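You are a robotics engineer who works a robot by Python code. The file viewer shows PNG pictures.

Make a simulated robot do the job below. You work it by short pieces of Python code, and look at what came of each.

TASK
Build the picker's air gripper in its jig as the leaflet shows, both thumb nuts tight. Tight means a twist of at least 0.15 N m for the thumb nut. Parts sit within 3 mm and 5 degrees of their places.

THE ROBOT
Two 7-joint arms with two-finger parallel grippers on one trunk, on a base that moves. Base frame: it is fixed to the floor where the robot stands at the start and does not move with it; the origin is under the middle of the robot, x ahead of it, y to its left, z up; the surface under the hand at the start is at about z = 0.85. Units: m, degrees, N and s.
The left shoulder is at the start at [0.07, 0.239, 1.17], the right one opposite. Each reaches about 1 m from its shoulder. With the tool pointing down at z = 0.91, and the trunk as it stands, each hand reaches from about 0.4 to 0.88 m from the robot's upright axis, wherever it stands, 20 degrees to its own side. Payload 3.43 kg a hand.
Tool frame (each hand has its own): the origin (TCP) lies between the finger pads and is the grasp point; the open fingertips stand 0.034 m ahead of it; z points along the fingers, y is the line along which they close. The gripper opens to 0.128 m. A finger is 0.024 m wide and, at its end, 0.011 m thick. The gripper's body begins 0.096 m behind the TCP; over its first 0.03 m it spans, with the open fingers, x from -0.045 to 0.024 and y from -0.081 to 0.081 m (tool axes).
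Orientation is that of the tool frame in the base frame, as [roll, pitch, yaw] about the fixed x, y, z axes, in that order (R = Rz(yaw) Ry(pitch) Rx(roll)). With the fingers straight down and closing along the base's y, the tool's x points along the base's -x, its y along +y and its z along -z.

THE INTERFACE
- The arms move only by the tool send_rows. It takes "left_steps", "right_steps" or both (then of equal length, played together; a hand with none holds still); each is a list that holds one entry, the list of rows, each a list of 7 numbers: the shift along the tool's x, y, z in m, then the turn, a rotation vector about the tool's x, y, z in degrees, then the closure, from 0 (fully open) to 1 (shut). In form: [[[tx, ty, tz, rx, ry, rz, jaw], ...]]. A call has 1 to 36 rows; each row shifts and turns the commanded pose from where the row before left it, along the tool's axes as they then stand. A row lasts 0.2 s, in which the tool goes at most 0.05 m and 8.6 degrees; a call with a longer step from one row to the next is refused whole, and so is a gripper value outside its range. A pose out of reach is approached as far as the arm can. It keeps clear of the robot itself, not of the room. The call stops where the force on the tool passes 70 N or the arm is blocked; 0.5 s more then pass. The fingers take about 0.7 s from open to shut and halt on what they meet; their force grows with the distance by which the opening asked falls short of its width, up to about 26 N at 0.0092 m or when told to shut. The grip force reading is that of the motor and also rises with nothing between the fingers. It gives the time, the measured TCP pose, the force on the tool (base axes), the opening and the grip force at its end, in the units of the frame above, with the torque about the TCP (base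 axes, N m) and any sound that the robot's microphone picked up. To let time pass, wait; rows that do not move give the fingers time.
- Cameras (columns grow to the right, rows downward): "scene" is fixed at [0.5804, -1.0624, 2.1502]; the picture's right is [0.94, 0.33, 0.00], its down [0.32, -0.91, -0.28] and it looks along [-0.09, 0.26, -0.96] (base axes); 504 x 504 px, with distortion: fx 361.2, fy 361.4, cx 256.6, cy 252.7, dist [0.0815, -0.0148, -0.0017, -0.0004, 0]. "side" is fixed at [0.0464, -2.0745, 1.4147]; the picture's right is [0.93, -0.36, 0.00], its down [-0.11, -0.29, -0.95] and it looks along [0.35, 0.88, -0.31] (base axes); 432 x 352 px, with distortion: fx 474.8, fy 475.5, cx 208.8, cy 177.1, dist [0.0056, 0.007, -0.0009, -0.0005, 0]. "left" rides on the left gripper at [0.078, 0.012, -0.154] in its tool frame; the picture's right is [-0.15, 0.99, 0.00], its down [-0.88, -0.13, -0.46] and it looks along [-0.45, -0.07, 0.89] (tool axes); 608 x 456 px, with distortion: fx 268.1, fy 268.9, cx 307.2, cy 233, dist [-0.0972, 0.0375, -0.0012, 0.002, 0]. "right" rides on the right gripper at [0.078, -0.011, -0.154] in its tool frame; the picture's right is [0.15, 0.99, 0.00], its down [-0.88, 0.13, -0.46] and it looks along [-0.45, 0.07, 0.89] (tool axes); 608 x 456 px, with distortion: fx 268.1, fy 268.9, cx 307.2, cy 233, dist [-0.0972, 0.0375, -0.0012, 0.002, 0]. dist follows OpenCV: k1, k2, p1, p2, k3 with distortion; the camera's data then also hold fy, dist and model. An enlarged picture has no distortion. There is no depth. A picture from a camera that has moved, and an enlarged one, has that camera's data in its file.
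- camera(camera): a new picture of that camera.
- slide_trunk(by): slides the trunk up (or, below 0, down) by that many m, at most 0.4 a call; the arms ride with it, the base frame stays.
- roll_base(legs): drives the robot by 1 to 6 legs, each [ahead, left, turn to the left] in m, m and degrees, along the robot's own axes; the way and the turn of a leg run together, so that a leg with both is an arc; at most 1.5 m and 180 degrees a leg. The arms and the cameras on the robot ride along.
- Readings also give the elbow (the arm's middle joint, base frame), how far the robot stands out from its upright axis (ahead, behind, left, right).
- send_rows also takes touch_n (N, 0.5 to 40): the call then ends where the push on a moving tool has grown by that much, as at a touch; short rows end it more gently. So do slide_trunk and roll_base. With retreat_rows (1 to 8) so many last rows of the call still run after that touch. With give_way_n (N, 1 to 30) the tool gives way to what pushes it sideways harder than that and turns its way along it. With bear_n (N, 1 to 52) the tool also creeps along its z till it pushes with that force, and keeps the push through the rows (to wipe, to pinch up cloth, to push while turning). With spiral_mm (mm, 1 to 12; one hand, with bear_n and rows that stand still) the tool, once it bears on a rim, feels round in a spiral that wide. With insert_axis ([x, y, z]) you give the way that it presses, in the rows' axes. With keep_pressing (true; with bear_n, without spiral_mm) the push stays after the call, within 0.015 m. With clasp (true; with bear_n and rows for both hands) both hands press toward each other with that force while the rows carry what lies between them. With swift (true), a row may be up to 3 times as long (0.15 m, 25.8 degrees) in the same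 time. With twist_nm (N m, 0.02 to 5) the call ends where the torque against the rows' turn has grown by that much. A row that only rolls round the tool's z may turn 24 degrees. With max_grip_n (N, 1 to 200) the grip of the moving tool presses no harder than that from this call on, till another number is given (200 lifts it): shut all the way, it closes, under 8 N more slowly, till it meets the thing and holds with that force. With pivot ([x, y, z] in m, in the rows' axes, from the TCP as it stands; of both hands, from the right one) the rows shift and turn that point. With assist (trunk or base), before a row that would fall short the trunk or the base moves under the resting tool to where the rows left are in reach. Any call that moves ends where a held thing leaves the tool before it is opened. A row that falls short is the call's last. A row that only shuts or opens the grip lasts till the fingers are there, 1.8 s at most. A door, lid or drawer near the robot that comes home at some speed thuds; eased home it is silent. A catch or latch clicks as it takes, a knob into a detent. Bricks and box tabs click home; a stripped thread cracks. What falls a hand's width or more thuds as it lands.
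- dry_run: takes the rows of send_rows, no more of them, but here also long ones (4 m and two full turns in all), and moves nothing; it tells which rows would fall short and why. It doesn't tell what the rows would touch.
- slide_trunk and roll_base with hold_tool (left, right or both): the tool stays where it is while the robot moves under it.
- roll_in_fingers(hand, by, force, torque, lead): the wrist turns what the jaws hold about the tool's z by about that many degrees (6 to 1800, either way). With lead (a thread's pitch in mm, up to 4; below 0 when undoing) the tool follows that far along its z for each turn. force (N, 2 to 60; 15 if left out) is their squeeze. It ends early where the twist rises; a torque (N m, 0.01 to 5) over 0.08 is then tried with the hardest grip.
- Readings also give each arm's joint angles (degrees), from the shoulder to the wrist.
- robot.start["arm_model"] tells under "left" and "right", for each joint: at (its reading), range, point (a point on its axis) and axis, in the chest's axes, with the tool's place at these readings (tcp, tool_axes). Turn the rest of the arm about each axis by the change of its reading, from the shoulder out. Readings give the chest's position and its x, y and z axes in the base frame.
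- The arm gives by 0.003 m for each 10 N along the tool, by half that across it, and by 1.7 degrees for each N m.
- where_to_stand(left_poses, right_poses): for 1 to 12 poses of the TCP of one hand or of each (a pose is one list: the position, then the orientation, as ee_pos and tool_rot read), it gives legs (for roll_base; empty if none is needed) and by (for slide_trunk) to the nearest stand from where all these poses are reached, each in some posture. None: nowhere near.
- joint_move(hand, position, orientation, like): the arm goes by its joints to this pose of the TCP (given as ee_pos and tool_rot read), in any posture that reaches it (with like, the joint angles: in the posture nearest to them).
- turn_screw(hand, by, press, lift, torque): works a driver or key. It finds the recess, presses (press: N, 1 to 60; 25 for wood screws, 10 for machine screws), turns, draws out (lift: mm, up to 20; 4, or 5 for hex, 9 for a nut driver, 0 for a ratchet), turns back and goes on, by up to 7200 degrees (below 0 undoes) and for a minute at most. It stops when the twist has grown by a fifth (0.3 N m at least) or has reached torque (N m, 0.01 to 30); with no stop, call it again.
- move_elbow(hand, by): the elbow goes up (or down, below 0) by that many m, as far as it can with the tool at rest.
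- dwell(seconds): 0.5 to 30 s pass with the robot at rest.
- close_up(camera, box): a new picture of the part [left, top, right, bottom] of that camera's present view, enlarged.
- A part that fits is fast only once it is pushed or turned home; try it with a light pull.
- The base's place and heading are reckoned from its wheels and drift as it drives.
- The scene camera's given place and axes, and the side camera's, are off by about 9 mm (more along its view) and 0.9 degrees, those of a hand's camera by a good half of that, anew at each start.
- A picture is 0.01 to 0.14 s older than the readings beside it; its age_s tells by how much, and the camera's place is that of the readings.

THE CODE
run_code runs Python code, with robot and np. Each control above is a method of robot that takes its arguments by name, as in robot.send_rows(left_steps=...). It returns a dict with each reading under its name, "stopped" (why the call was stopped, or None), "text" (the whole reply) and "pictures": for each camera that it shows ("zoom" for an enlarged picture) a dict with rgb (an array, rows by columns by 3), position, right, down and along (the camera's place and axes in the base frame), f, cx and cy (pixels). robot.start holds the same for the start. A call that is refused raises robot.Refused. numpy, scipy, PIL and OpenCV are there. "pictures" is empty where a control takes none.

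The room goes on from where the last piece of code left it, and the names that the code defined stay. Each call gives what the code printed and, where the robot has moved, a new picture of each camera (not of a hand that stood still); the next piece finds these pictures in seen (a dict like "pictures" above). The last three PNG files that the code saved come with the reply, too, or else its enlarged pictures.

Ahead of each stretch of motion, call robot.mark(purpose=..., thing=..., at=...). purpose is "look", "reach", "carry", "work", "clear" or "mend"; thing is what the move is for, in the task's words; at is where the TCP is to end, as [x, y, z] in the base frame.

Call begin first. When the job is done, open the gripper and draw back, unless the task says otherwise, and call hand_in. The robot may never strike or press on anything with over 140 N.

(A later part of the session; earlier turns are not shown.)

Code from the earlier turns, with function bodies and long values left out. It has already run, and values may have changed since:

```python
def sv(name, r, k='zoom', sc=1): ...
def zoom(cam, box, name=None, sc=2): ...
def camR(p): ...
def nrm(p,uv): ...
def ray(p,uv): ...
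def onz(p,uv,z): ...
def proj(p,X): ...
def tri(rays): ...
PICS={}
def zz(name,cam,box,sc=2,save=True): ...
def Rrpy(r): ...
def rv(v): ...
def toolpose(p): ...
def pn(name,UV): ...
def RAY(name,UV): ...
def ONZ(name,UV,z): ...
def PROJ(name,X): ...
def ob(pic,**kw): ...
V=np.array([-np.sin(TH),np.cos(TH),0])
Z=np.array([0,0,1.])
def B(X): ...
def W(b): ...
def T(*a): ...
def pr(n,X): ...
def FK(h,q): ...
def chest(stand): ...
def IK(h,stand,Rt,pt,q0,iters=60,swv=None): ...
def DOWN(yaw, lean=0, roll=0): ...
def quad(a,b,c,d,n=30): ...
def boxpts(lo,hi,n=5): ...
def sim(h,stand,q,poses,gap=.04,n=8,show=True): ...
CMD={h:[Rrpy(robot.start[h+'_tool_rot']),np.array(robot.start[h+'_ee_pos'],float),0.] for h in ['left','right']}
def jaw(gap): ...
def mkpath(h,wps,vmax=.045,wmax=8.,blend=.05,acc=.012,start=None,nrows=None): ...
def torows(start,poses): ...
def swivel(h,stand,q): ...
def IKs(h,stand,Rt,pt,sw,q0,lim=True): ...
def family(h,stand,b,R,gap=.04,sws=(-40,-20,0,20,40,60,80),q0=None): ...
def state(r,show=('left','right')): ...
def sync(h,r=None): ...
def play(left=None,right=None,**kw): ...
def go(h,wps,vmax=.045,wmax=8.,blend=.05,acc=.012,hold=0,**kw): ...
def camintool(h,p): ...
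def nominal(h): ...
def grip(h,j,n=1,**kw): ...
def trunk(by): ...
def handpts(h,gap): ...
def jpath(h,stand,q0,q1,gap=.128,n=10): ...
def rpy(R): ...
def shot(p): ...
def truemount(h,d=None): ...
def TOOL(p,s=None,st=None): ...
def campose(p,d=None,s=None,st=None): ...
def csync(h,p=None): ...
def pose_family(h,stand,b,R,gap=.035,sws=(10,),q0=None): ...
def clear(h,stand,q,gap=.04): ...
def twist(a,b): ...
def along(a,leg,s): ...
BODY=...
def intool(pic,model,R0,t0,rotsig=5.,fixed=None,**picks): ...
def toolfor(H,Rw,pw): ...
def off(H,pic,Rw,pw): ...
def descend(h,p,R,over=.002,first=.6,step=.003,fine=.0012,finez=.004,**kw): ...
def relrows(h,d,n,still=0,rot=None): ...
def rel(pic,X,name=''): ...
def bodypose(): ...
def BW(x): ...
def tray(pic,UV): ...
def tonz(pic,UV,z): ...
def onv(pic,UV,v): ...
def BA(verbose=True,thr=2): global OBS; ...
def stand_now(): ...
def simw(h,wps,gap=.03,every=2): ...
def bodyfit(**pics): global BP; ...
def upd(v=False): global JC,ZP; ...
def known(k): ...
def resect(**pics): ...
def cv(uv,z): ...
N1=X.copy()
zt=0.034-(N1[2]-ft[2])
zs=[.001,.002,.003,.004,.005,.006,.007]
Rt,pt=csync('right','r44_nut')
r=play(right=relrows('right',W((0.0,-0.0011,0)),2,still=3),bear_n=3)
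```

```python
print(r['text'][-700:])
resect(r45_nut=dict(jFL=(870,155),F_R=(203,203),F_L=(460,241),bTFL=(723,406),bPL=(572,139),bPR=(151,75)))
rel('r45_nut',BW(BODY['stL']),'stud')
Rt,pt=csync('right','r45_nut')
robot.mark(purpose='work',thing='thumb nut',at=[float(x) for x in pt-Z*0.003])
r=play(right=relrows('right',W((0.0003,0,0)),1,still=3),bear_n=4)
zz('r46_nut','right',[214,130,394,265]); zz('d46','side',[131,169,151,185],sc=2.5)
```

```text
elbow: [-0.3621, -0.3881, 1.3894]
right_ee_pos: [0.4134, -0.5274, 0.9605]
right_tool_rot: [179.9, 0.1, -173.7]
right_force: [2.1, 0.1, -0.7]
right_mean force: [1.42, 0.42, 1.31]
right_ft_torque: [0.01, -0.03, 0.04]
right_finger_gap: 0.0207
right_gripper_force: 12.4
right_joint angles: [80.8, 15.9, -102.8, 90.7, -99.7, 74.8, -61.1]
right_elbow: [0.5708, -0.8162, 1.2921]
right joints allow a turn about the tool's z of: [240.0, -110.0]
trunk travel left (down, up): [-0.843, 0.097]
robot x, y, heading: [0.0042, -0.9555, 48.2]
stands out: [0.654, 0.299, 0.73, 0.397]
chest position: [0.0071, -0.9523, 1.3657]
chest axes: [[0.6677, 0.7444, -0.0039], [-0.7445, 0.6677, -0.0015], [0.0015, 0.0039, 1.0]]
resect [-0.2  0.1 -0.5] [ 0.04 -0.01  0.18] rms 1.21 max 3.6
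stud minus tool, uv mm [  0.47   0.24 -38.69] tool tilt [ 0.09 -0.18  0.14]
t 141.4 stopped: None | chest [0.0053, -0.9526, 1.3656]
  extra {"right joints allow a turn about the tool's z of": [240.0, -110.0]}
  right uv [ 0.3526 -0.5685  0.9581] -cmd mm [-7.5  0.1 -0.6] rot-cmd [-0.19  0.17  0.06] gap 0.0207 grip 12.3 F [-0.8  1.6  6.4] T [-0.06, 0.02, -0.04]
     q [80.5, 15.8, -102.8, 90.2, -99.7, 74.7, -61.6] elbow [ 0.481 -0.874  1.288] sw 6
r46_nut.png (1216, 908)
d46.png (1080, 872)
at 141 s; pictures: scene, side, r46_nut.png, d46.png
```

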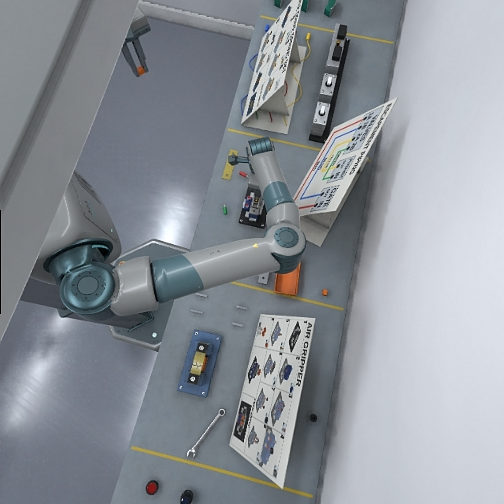

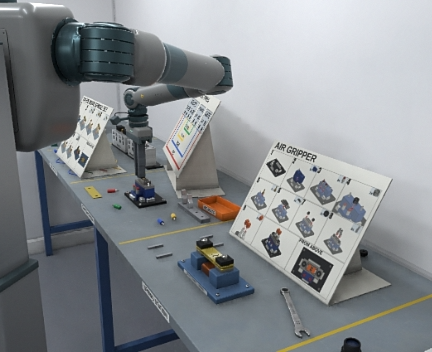

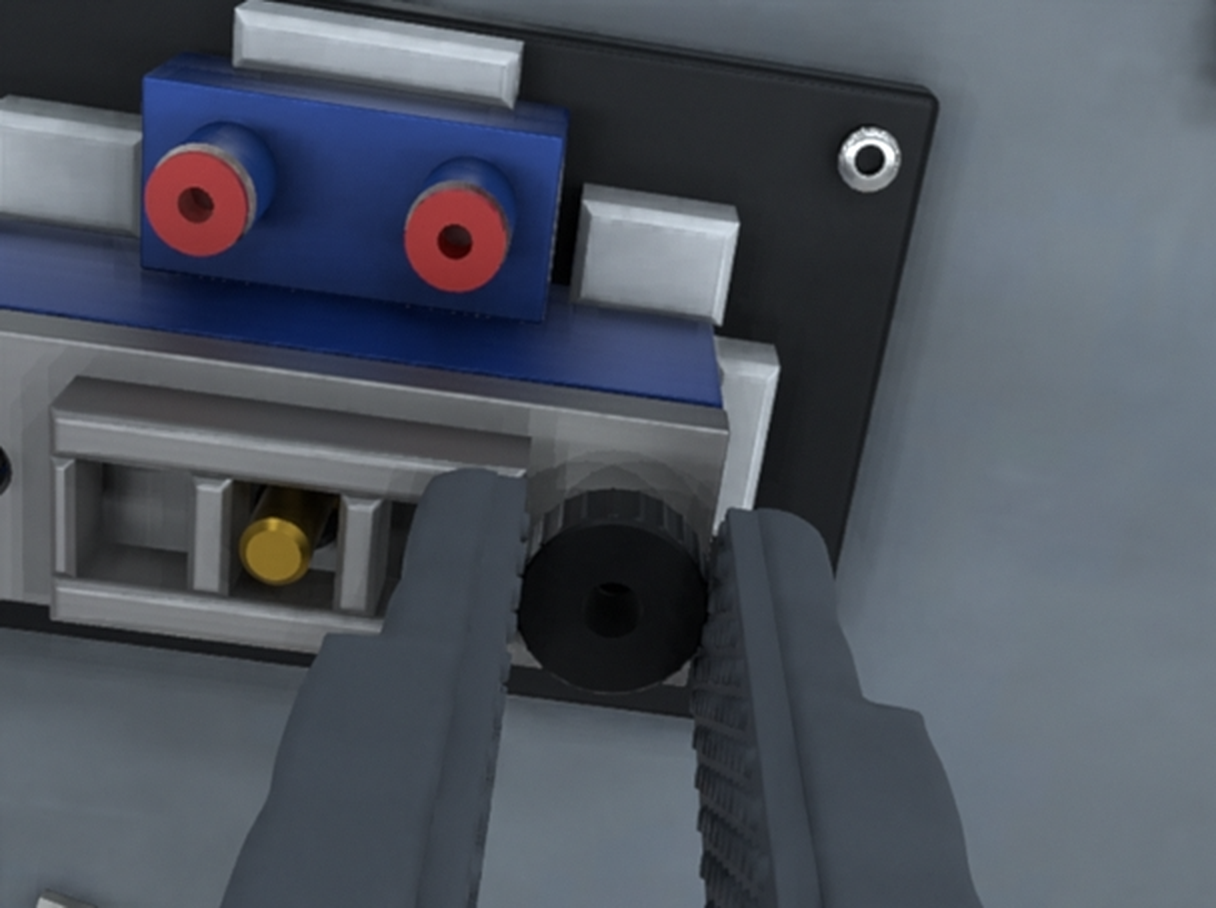

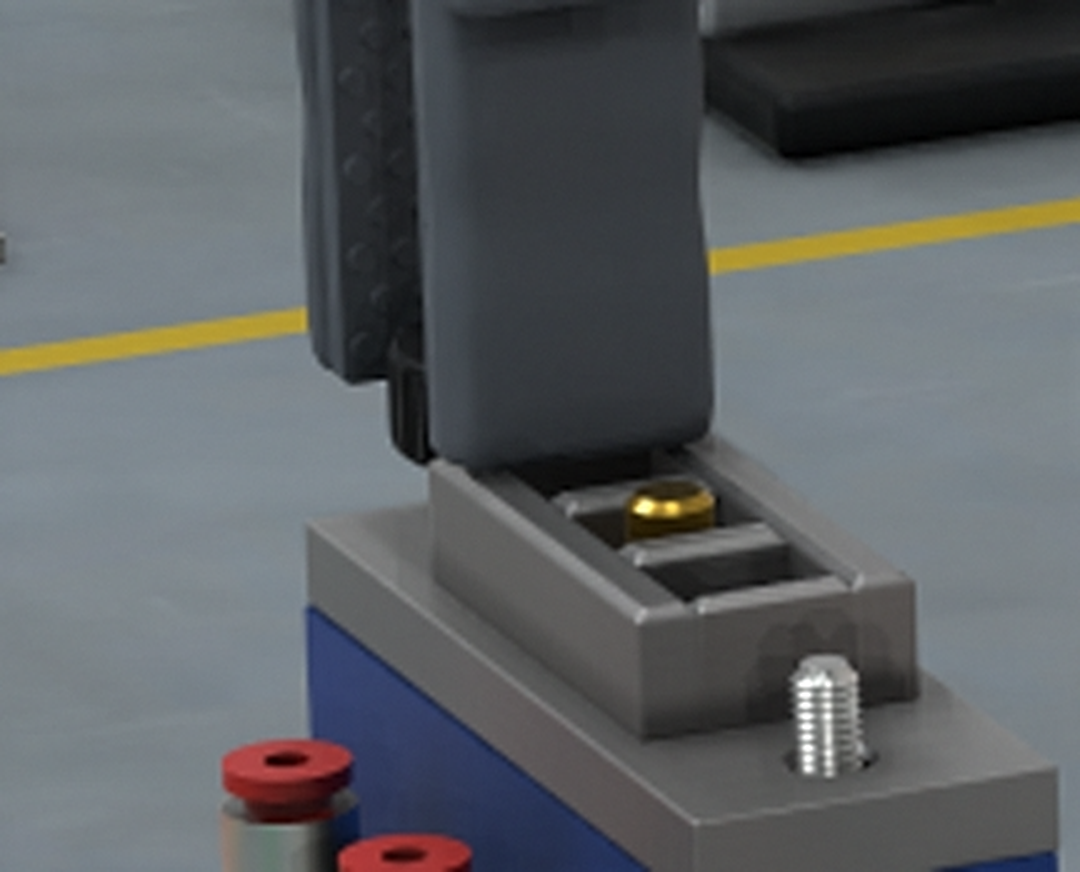

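```python
resect(r46_nut=dict(jFL=(869,159),F_R=(196,204),F_L=(455,241),bTFL=(722,407),bPL=(568,140),bPR=(144,78)))
rel('r46_nut',BW(BODY['stL']),'stud')
zz('d46z','side',[137,175,146,182],sc=2.5)
for nm,uv,v in [('far pad corner',(352,383),37.95+10.5),('nut top left',(390,362),37.95+3.7),('guide corner far',(431,466),26),('guide top far',(441,459),25)]:
    print(nm,((onv('d46',uv,BW((0,v,0))@V)-BP[1])@BP[0]*1000).round(1))
print(r['text'][-620:-400])
```

```text
resect [ 0.9 -0.6 -0.2] [0.04 0.09 0.05] rms 1.22 max 3.2
stud minus tool, uv mm [ -0.01  -0.19 -36.81] tool tilt [0.06 0.13 0.12]
d46z.png (1080, 872)
far pad corner [-12.1  48.5  63.6]
nut top left [-10.7  41.7  67.3]
guide corner far [-12.8  26.   62. ]
guide top far [-12.2  25.   62.9]
ol_rot: [-179.9, 0.0, -173.6]
right_force: [-1.0, 1.5, 6.4]
right_mean force: [0.11, -0.01, 2.35]
right_ft_torque: [-0.06, 0.02, -0.04]
right_finger_gap: 0.0207
right_gripper_force: 12.3
right_joint angles: [80.5, 15.8,
at 141 s; pictures: d46z.png
```

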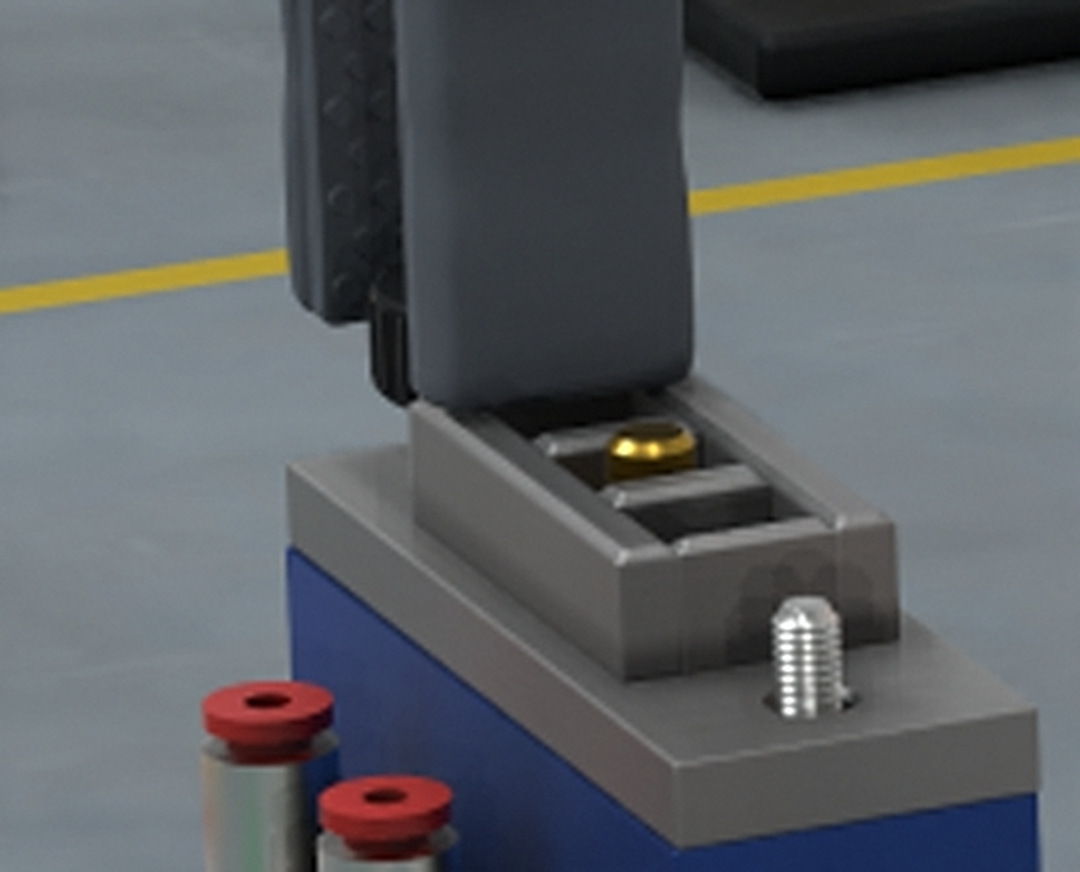

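```python
Rt,pt=csync('right','r46_nut')
r=play(right=[[Rt,pt,jaw(.029)],[Rt,pt+Z*0.0012,jaw(.029)],[Rt,pt+Z*0.0012,jaw(.029)]])
zz('r47_nut','right',[214,130,394,265]); zz('d47','side',[131,169,151,185],sc=2.5)
```

```text
t 142.4 stopped: None | chest [0.0064, -0.9524, 1.3652]
  extra {"right joints allow a turn about the tool's z of": [240.0, -110.0]}
  right uv [ 0.3529 -0.5684  0.9581] -cmd mm [-7.4 -0.3  0. ] rot-cmd [-0.16 -0.13  0.08] gap 0.0285 grip 0.1 F [-0.2  0.6  1.8] T [-0.02, -0.03, 0.04]
     q [80.5, 15.8, -102.8, 90.2, -99.7, 74.8, -61.5] elbow [ 0.481 -0.874  1.288] sw 6
r47_nut.png (1216, 908)
d47.png (1080, 872)
at 142 s; pictures: scene, right, side, r47_nut.png, d47.png
```

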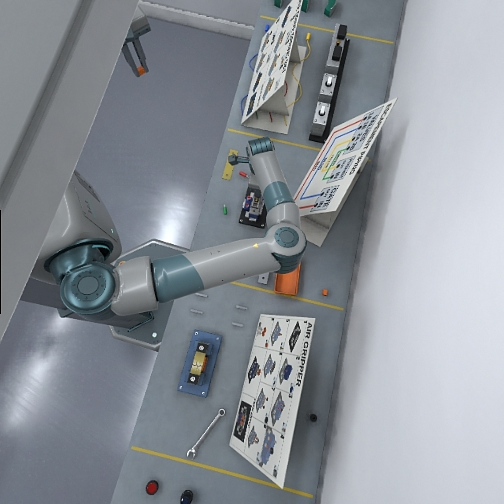

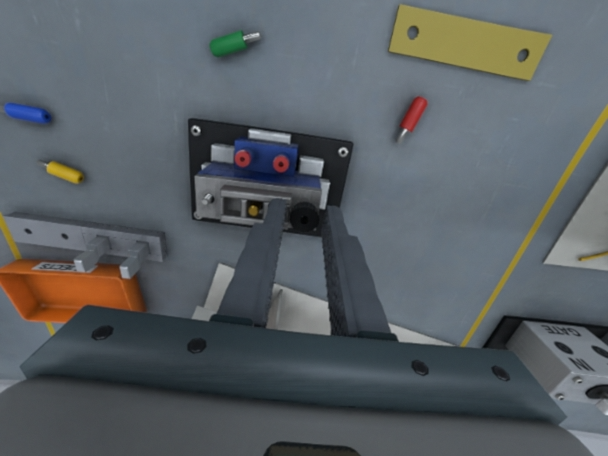

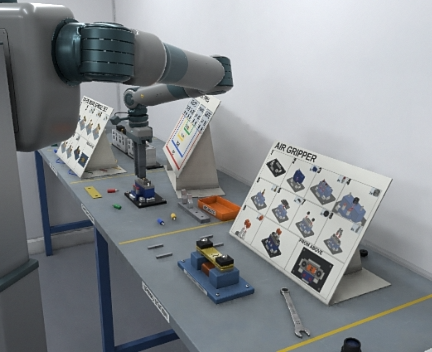

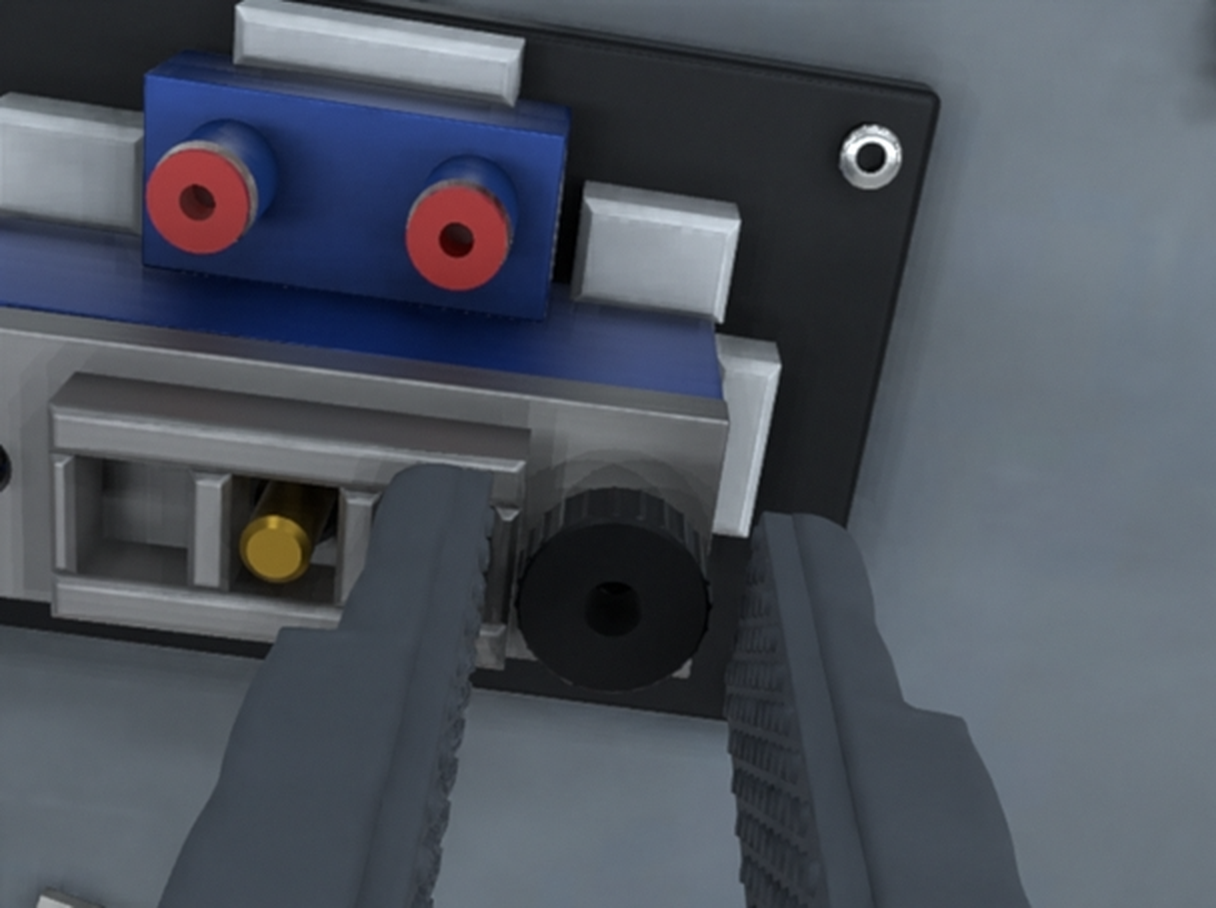

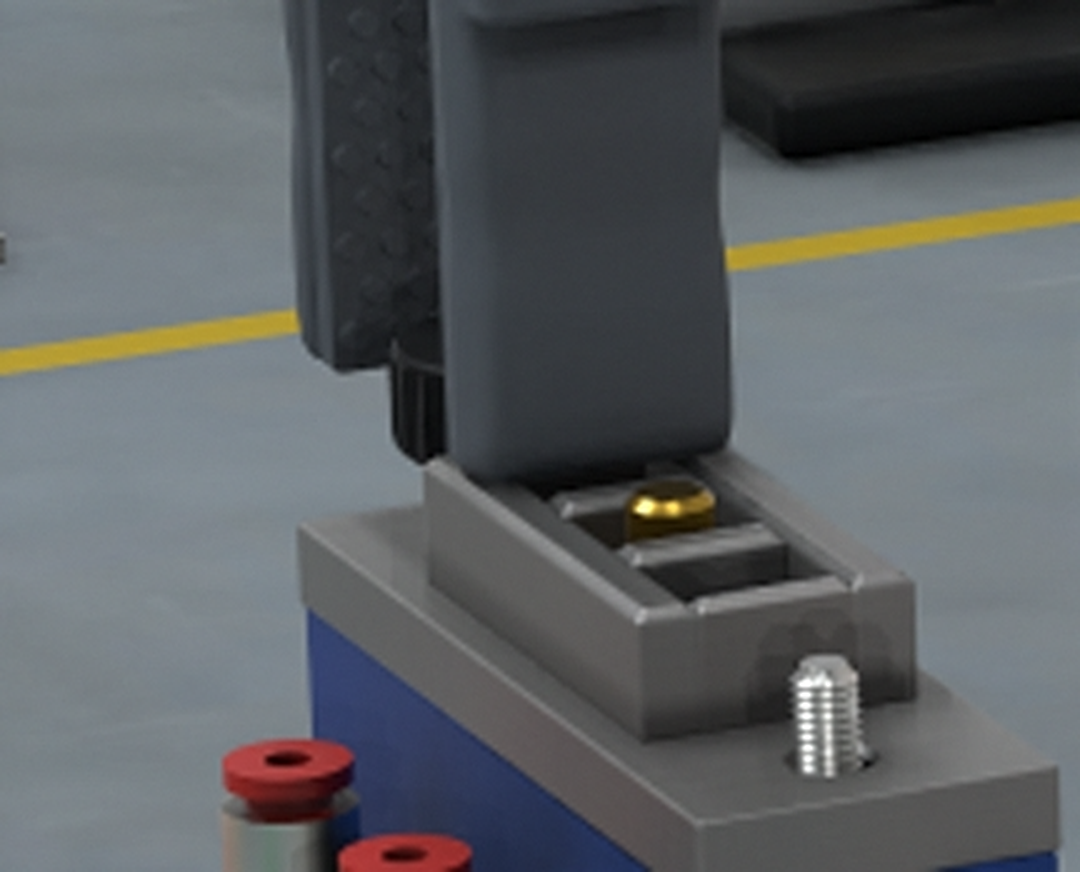

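```python
R0,p0,j=CMD['right']
r=play(right=[[R0,p0+Z*0.001,j],[R0,p0+Z*0.001,1.0]],max_grip_n=10)
zz('r48_nut','right',[214,130,394,265]); zz('d48','side',[131,169,151,185],sc=2.5)
```

```text
t 143.5 stopped: None | chest [0.0062, -0.9528, 1.3652]
  extra {"right joints allow a turn about the tool's z of": [240.0, -110.0]}
  right uv [ 0.3525 -0.5686  0.9581] -cmd mm [-7.8 -0.4 -1. ] rot-cmd [-0.06 -0.03  0.18] gap 0.0208 grip 9.1 F [ 0.  -0.5  2.5] T [-0.1, 0.03, -0.02]
     q [80.5, 15.8, -102.7, 90.2, -99.6, 74.7, -61.6] elbow [ 0.481 -0.874  1.288] sw 6
r48_nut.png (1216, 908)
d48.png (1080, 872)
at 144 s; pictures: scene, right, side, r48_nut.png, d48.png
```

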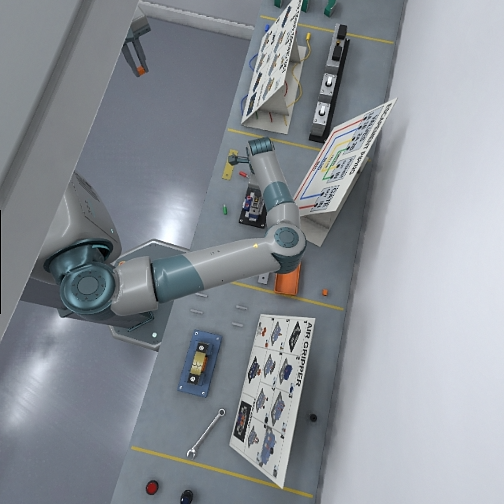

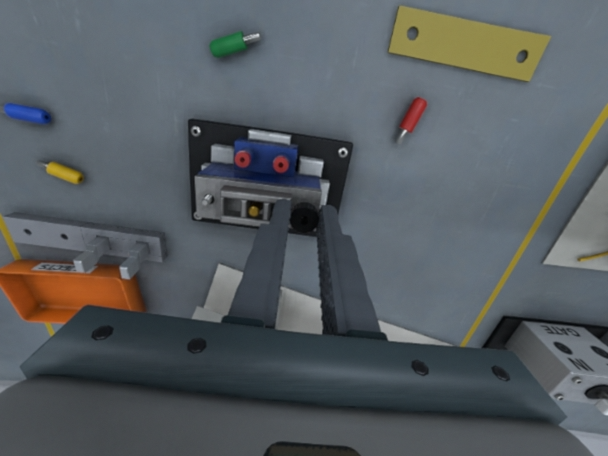

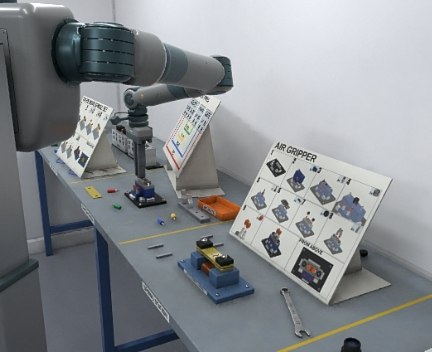

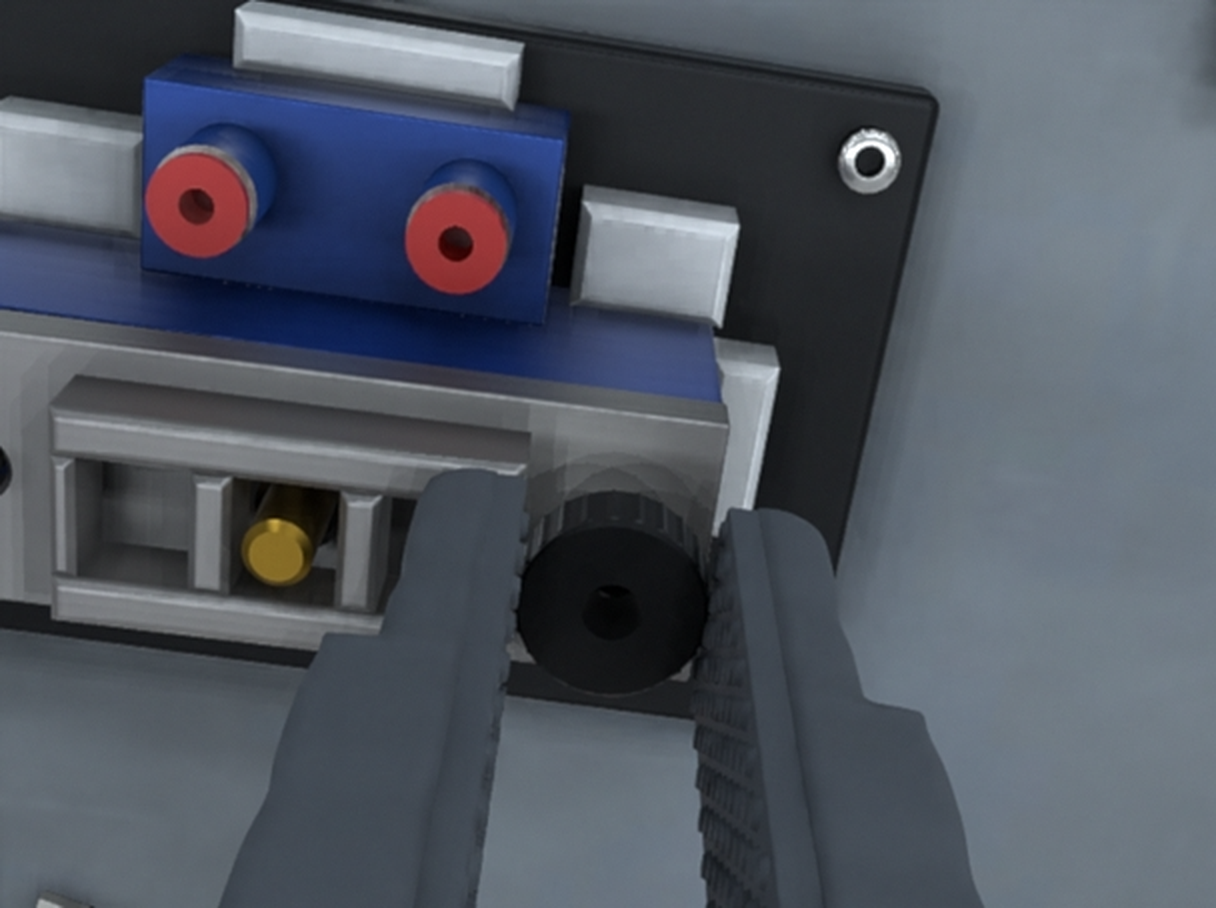

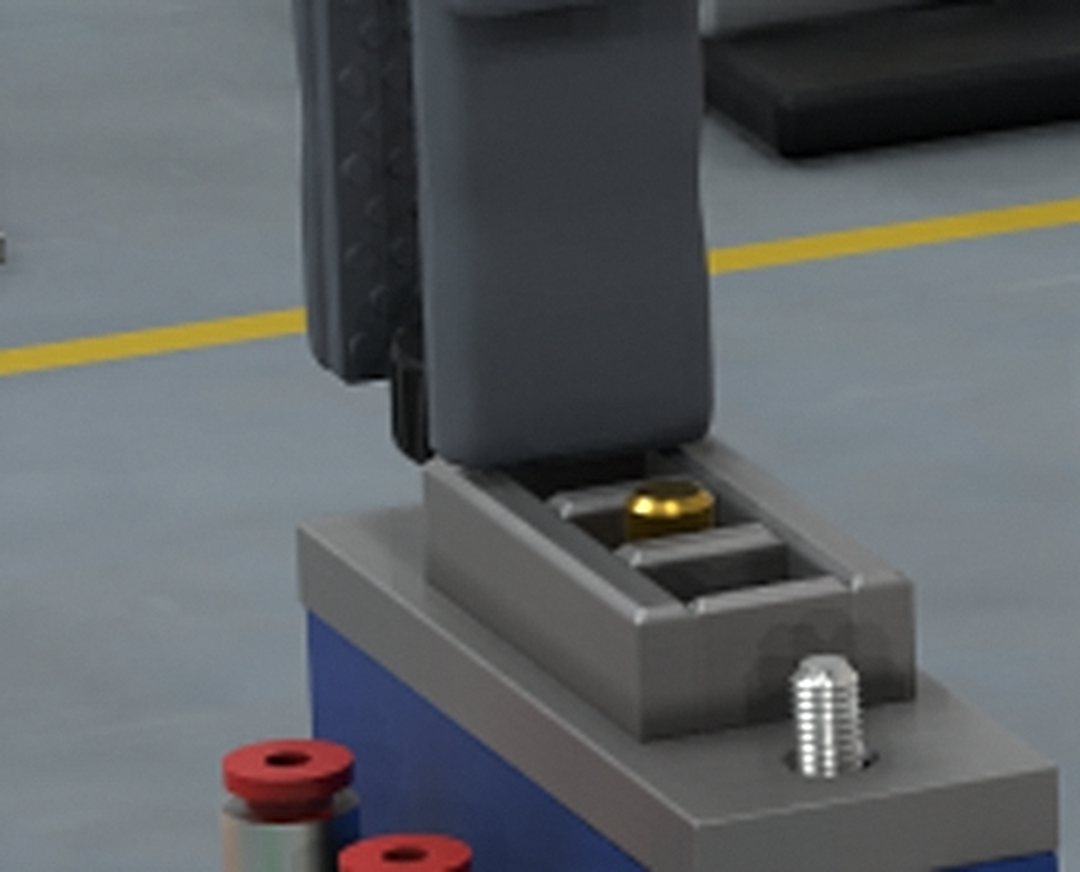

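```python
R0,p0,j=CMD['right']
r=play(right=[[R0,p0,jaw(.029)],[R0,p0+Z*0.0013,jaw(.029)],[R0,p0+Z*0.0013,jaw(.029)],[R0,p0+Z*0.0013,jaw(.029)]])
print([l for l in r['text'].split('\n') if 'mean' in l])
zz('r49_nut','right',[214,130,394,265]); zz('d49','side',[131,169,151,185],sc=2.5)
```

```text
t 144.7 stopped: None | chest [0.0065, -0.9522, 1.3652]
  extra {"right joints allow a turn about the tool's z of": [240.0, -110.0]}
  right uv [ 0.354  -0.5672  0.9589] -cmd mm [-6.2  1.  -1.5] rot-cmd [-0.26 -0.03  0.18] gap 0.0288 grip 0.1 F [-0.4  0.8  0.5] T [-0.02, 0.0, 0.0]
     q [80.6, 15.7, -102.7, 90.2, -99.5, 74.9, -61.6] elbow [ 0.478 -0.869  1.292] sw 6
['left_mean force: [-0.08, -0.04, 0.33]', 'right_mean force: [-0.12, -0.08, 0.17]']
r49_nut.png (1216, 908)
d49.png (1080, 872)
at 145 s; pictures: scene, right, side, r49_nut.png, d49.png
```

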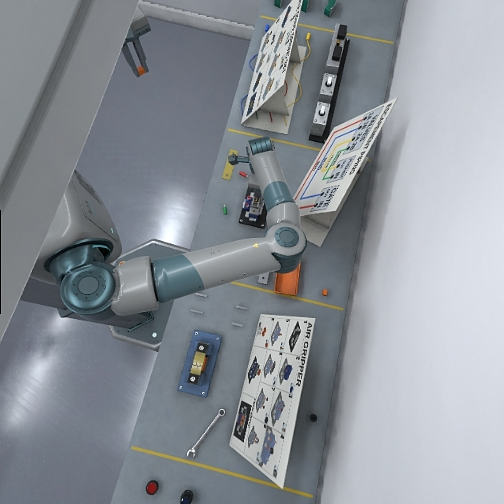

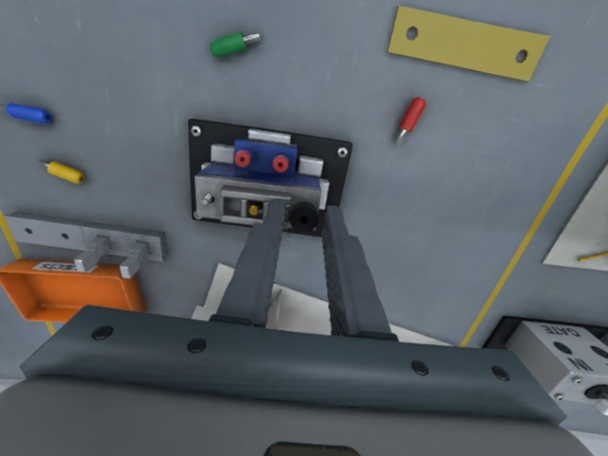

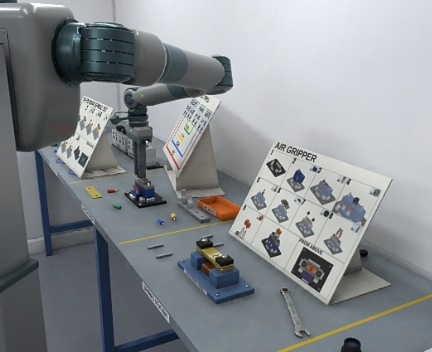

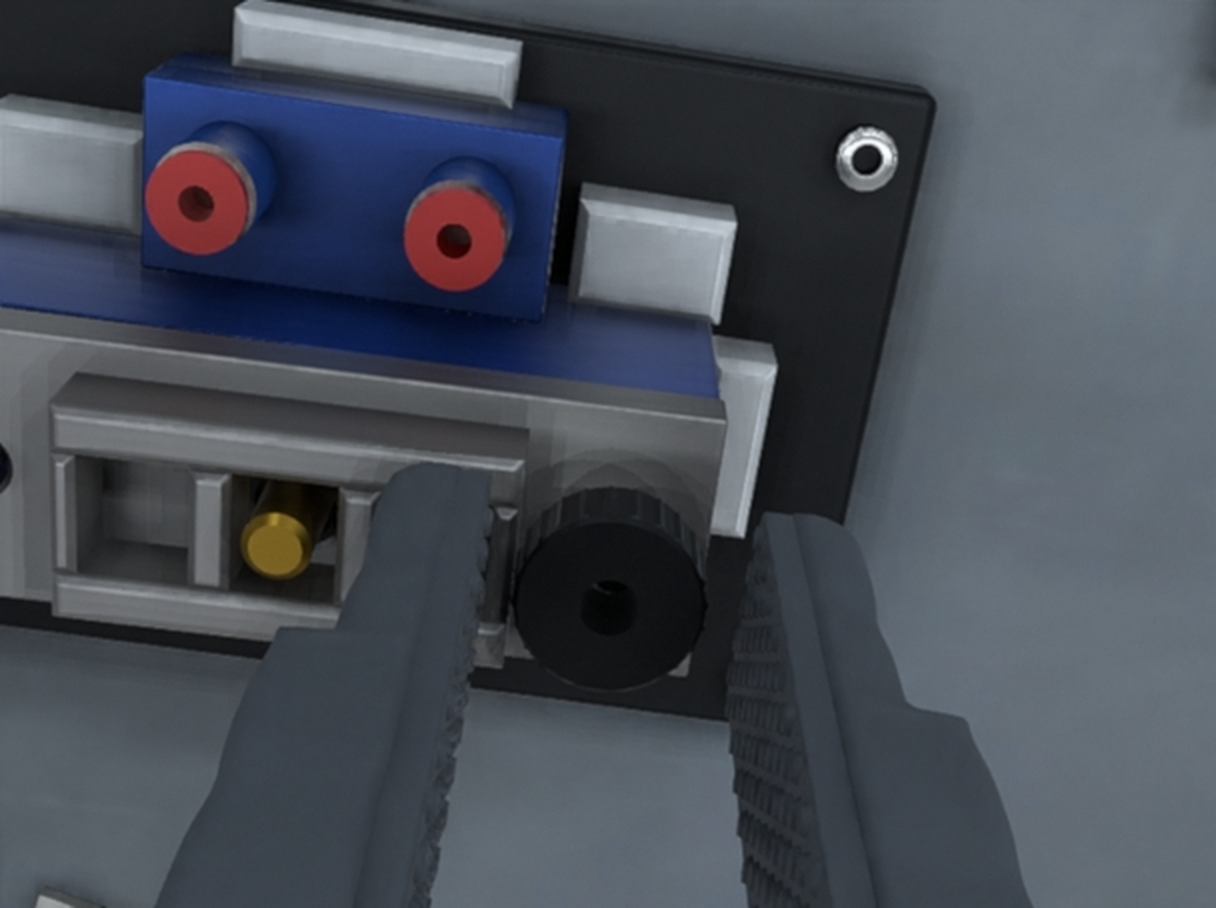

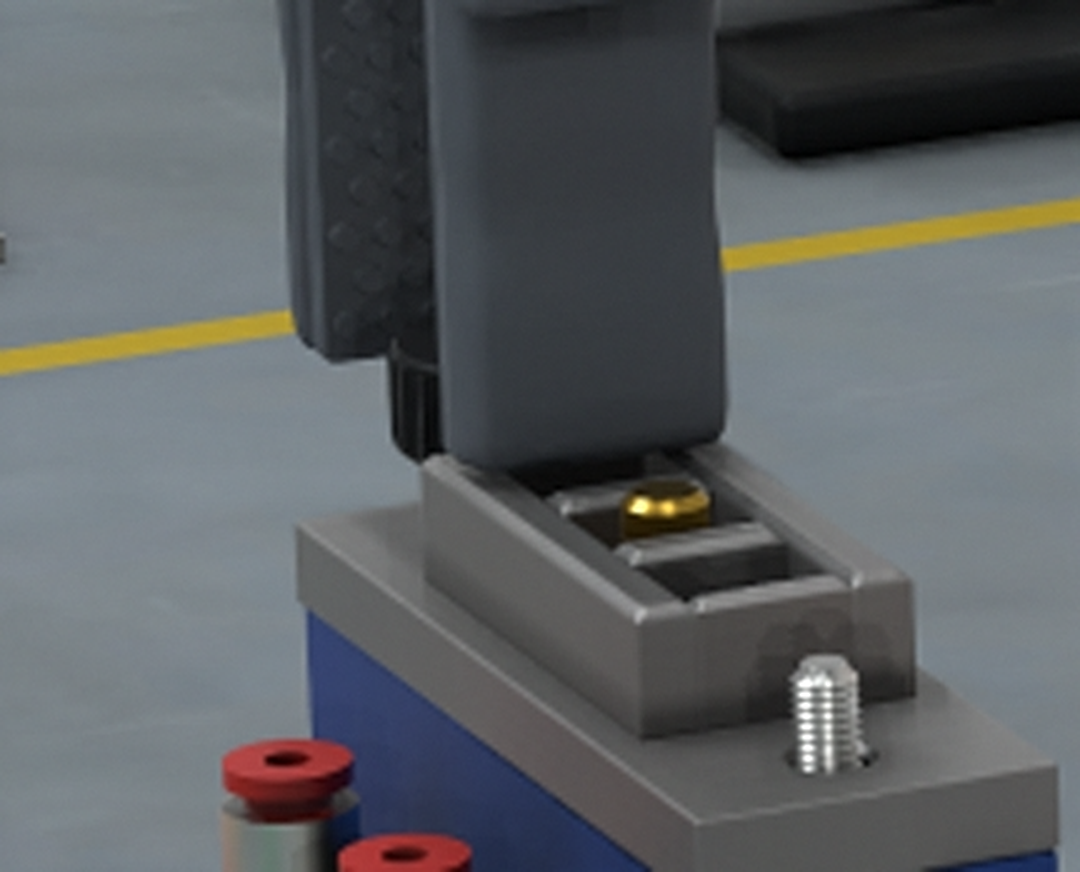

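```python
r=robot.roll_in_fingers(hand='right',by=360,force=12,lead=0.05)
print(r['text'])
state(r,show=['right'])
zz('r50_nut','right',[214,130,394,265]); zz('d50','side',[131,169,151,185],sc=2.5)
```

```text
time: 162.9
left_ee_pos: [-0.0262, -0.393, 1.2074]
left_tool_rot: [-179.9, -0.2, -35.2]
left_force: [-0.4, 0.2, -0.4]
left_mean force: [-0.06, 0.15, 0.06]
left_ft_torque: [0.0, -0.03, -0.01]
left_finger_gap: 0.0194
left_gripper_force: 6.0
left_joint angles: [98.3, 79.2, -83.7, 133.7, -79.0, 99.1, -27.9]
left_elbow: [-0.3628, -0.3858, 1.3836]
right_ee_pos: [0.413, -0.526, 0.9576]
right_tool_rot: [179.9, -0.6, 6.3]
right_force: [0.3, -0.1, 0.6]
right_mean force: [-0.33, -0.17, -0.06]
right_ft_torque: [-0.02, -0.02, -0.06]
right_finger_gap: 0.0337
right_gripper_force: 0.0
right_joint angles: [66.8, 16.2, -82.2, 90.3, -112.8, 91.2, 114.3]
right_elbow: [0.5539, -0.8366, 1.202]
trunk travel left (down, up): [-0.846, 0.094]
robot x, y, heading: [0.0042, -0.9555, 48.2]
stands out: [0.682, 0.299, 0.73, 0.396]
chest position: [0.0064, -0.9525, 1.3641]
chest axes: [[0.6676, 0.7445, -0.0036], [-0.7445, 0.6676, -0.0016], [0.0012, 0.0037, 1.0]]
fingers rolled: 360.0
strokes: 3
t 162.9 stopped: None | chest [0.0064, -0.9525, 1.3641]
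  extra {'fingers rolled': 360.0, 'strokes': 3}
  right uv [ 0.3538 -0.5675  0.9576] -cmd mm [-6.5  0.6 -2.8] rot-cmd [ -0.74   0.07 179.97] gap 0.0337 grip 0.0 F [ 0.3 -0.1  0.6] T [-0.02, -0.02, -0.06]
     q [66.8, 16.2, -82.2, 90.3, -112.8, 91.2, 114.3] elbow [ 0.46  -0.892  1.202] sw -15
r50_nut.png (1216, 908)
d50.png (1080, 872)
at 163 s; pictures: scene, right, side, r50_nut.png, d50.png
```

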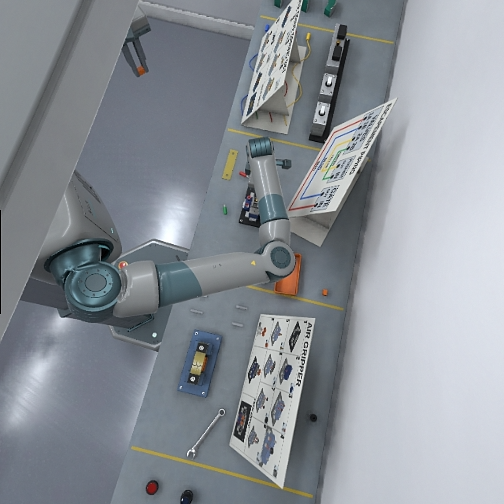

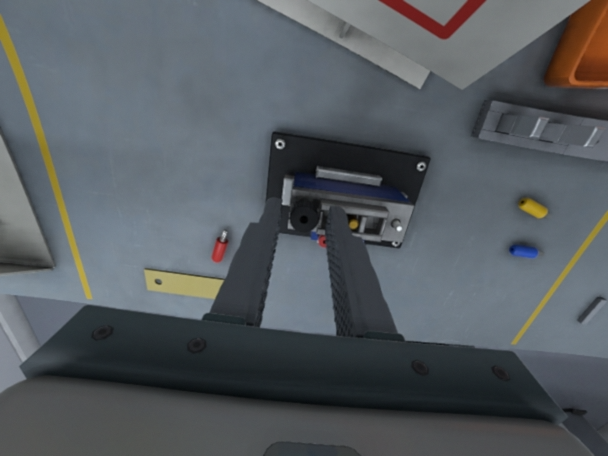

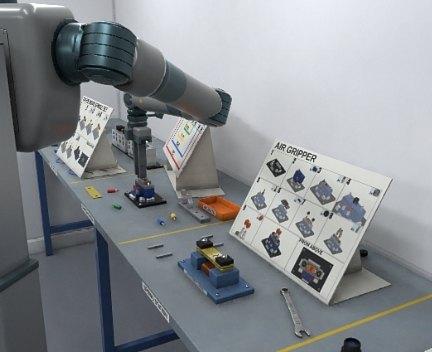

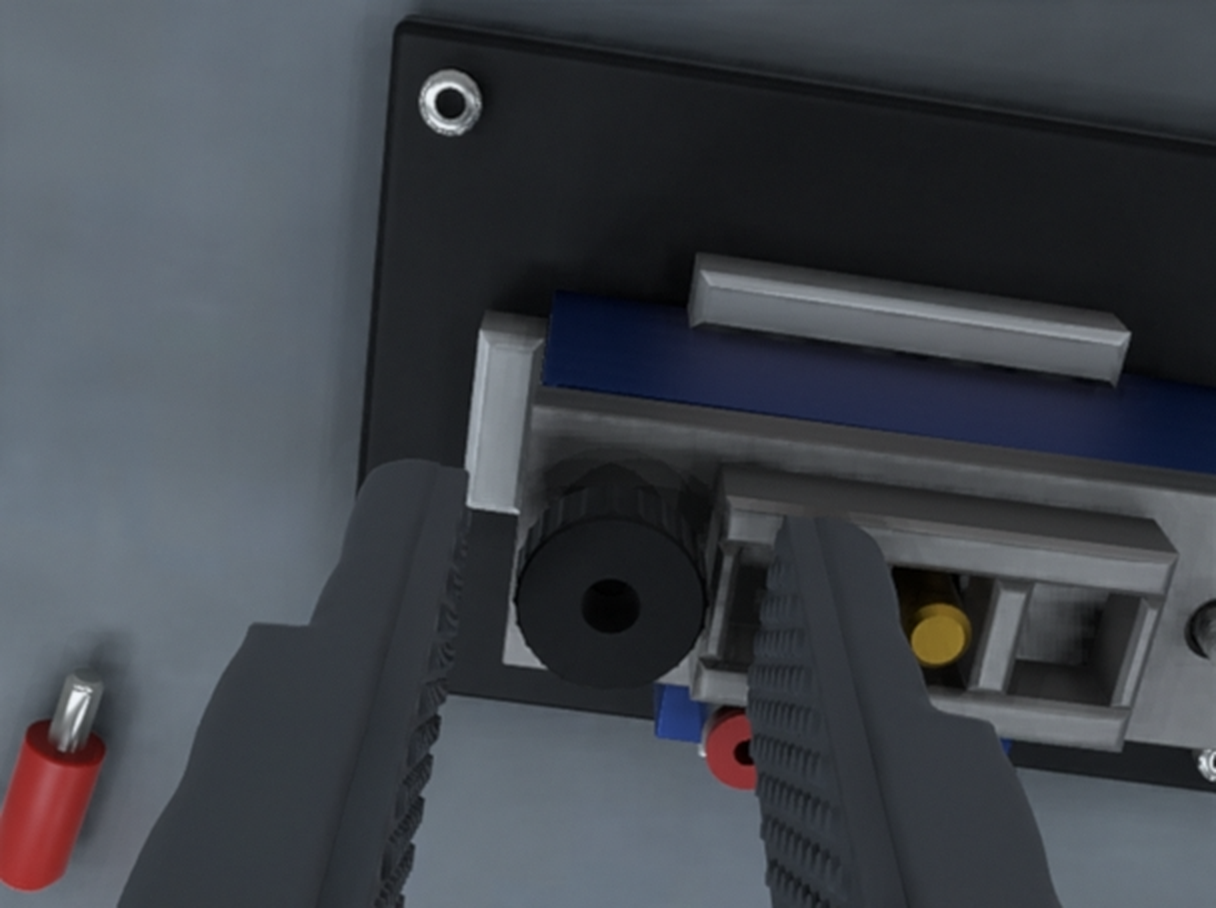

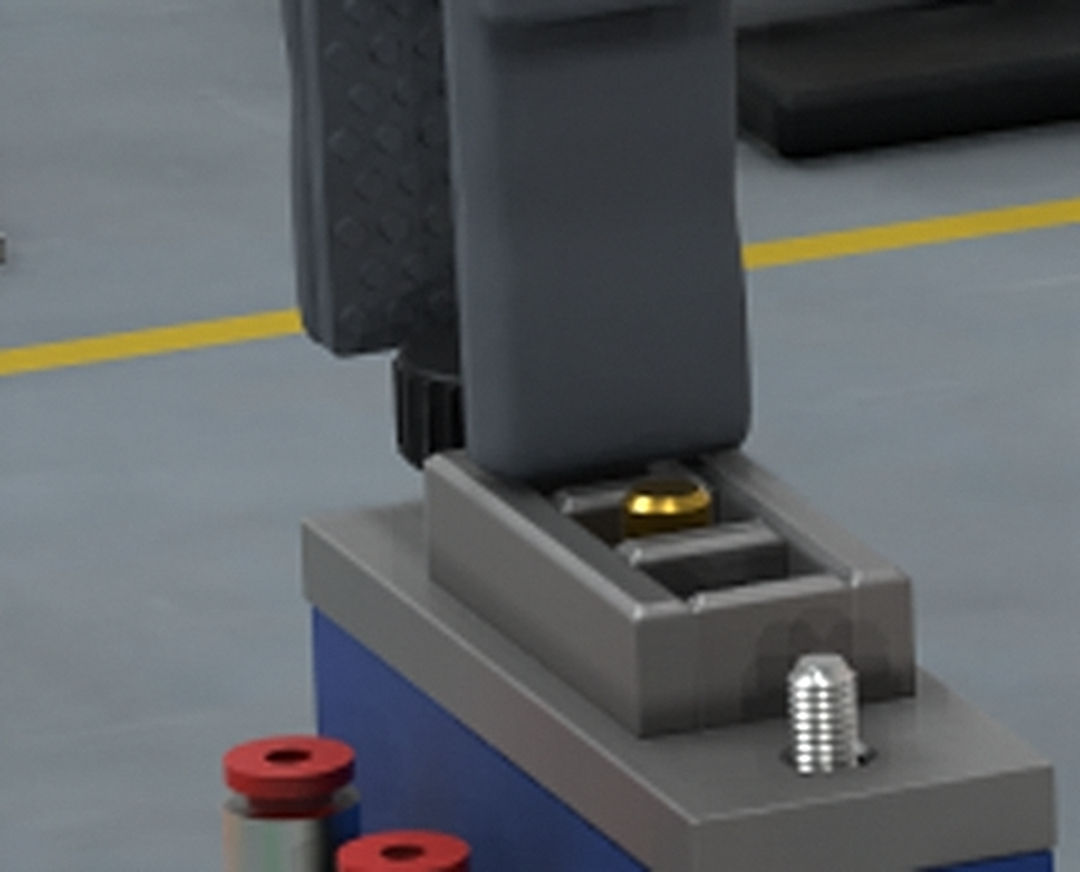

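```python
def bz(pic,uv,v): return ((onv(pic,uv,BW((0,v,0))@V)-BP[1])@BP[0]*1000).round(1)
print('d49 stR',bz('d49',(823,661),-37.95),'d50 stR',bz('d50',(821,660),-37.95))
print('d49 FR',bz('d49',(288,759),15),'d50',bz('d50',(289,756),15))
from PIL import Image
def crop(n,box,k=4,g=1.0):
    p=PICS[n]; im=Image.fromarray(p['rgb']); s=p['sc']
    im=im.resize((int(im.width*s),int(im.height*s)),Image.BICUBIC).crop(box); a=(np.clip((np.array(im)/255.)**g,0,1)*255).astype('uint8')
    return Image.fromarray(a).resize((im.width*k,im.height*k),Image.BICUBIC)
a=[crop(n,(310,300,480,500),3,.55) for n in ('d47','d49','d50')]
Image.fromarray(np.hstack([np.array(x) for x in a])).save('cmp.png')
```

```text
d49 stR [ -0.2 -37.9  60.1] d50 stR [ -0.4 -37.9  60.3]
d49 FR [-31.2  15.1  40.4] d50 [-31.1  15.1  40.7]
at 163 s; pictures: cmp.png
```

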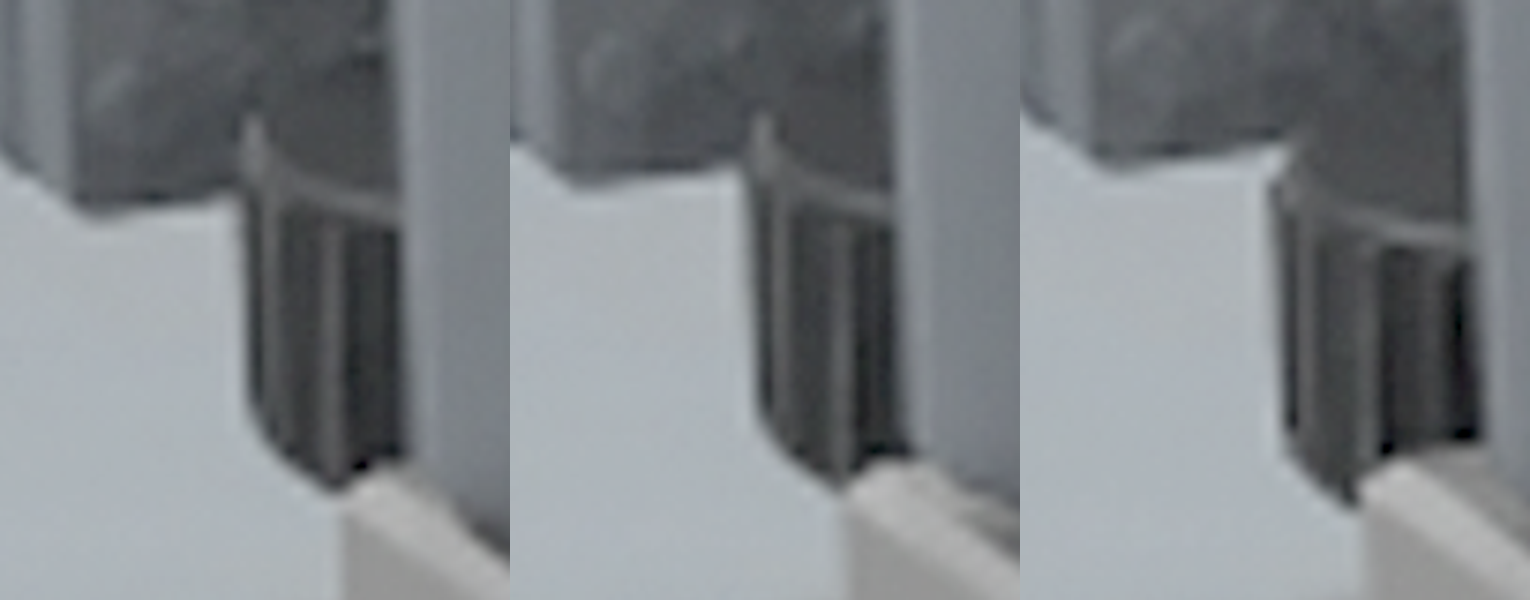

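```python
print('nut top',bz('d50',(397,358),37.95+4.7),'before',bz('d49',(393,347),37.95+3.7))
print('tip',bz('d50',(338,356),37.95+1+16.85),bz('d49',(332,362),37.95+14.4+.3),bz('d47',(340,372),37.95+14.25))
print('flange',bz('d50',(693,821),-48.7+1),bz('d50',(303,522),48.7+1),'guide',bz('d50',(640,603),-25+1),bz('d50',(438,453),25+1))
print(PROJ('d38_nut',N1), PROJ('d38_nut',N1-Z*.0137))
```

```text
nut top [-9.7 42.7 67.2] before [-10.4  41.7  68.6]
tip [-10.8  55.8  64. ] [-12.4  52.7  64.5] [-11.9  52.2  63.6]
flange [-16.3 -47.6  50.9] [-16.9  49.8  50.7] guide [-11.7 -24.   63.2] [-12.1  26.   63.2]
[573.0499 285.0058] [581.6986 419.2791]
at 163 s; pictures: none, as the robot has not moved
```

```python
r=robot.roll_in_fingers(hand='right',by=720,force=12,lead=0.05)
print('\n'.join(l for l in r['text'].split('\n') if not l.startswith('left') and not l.startswith('chest')))
state(r,show=['right'])
zz('r51_nut','right',[214,130,394,265]); zz('d51','side',[131,169,151,185],sc=2.5)
```

```text
time: 207.8
right_ee_pos: [0.4127, -0.5263, 0.9577]
right_tool_rot: [179.7, -0.5, 6.2]
right_force: [-0.2, -0.6, 0.0]
right_mean force: [0.3, 0.04, -0.14]
right_ft_torque: [0.02, 0.02, 0.02]
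right_finger_gap: 0.0334
right_gripper_force: 0.0
right_joint angles: [64.2, 15.7, -78.3, 90.3, -115.3, 94.2, 113.1]
right_elbow: [0.5474, -0.8359, 1.1871]
trunk travel left (down, up): [-0.845, 0.095]
robot x, y, heading: [0.0042, -0.9555, 48.2]
stands out: [0.682, 0.299, 0.73, 0.395]
fingers rolled: 720.0
strokes: 5
t 207.8 stopped: None | chest [0.0062, -0.9525, 1.3641]
  extra {'fingers rolled': 720.0, 'strokes': 5}
  right uv [ 0.3534 -0.5678  0.9577] -cmd mm [-6.8  0.4 -2.7] rot-cmd [ -0.58   0.38 179.87] gap 0.0334 grip 0.0 F [-0.3 -0.6  0. ] T [0.02, 0.02, 0.02]
     q [64.2, 15.7, -78.3, 90.3, -115.3, 94.2, 113.1] elbow [ 0.454 -0.89   1.187] sw -19
r51_nut.png (1216, 908)
d51.png (1080, 872)
at 208 s; pictures: scene, side, r51_nut.png, d51.png
```

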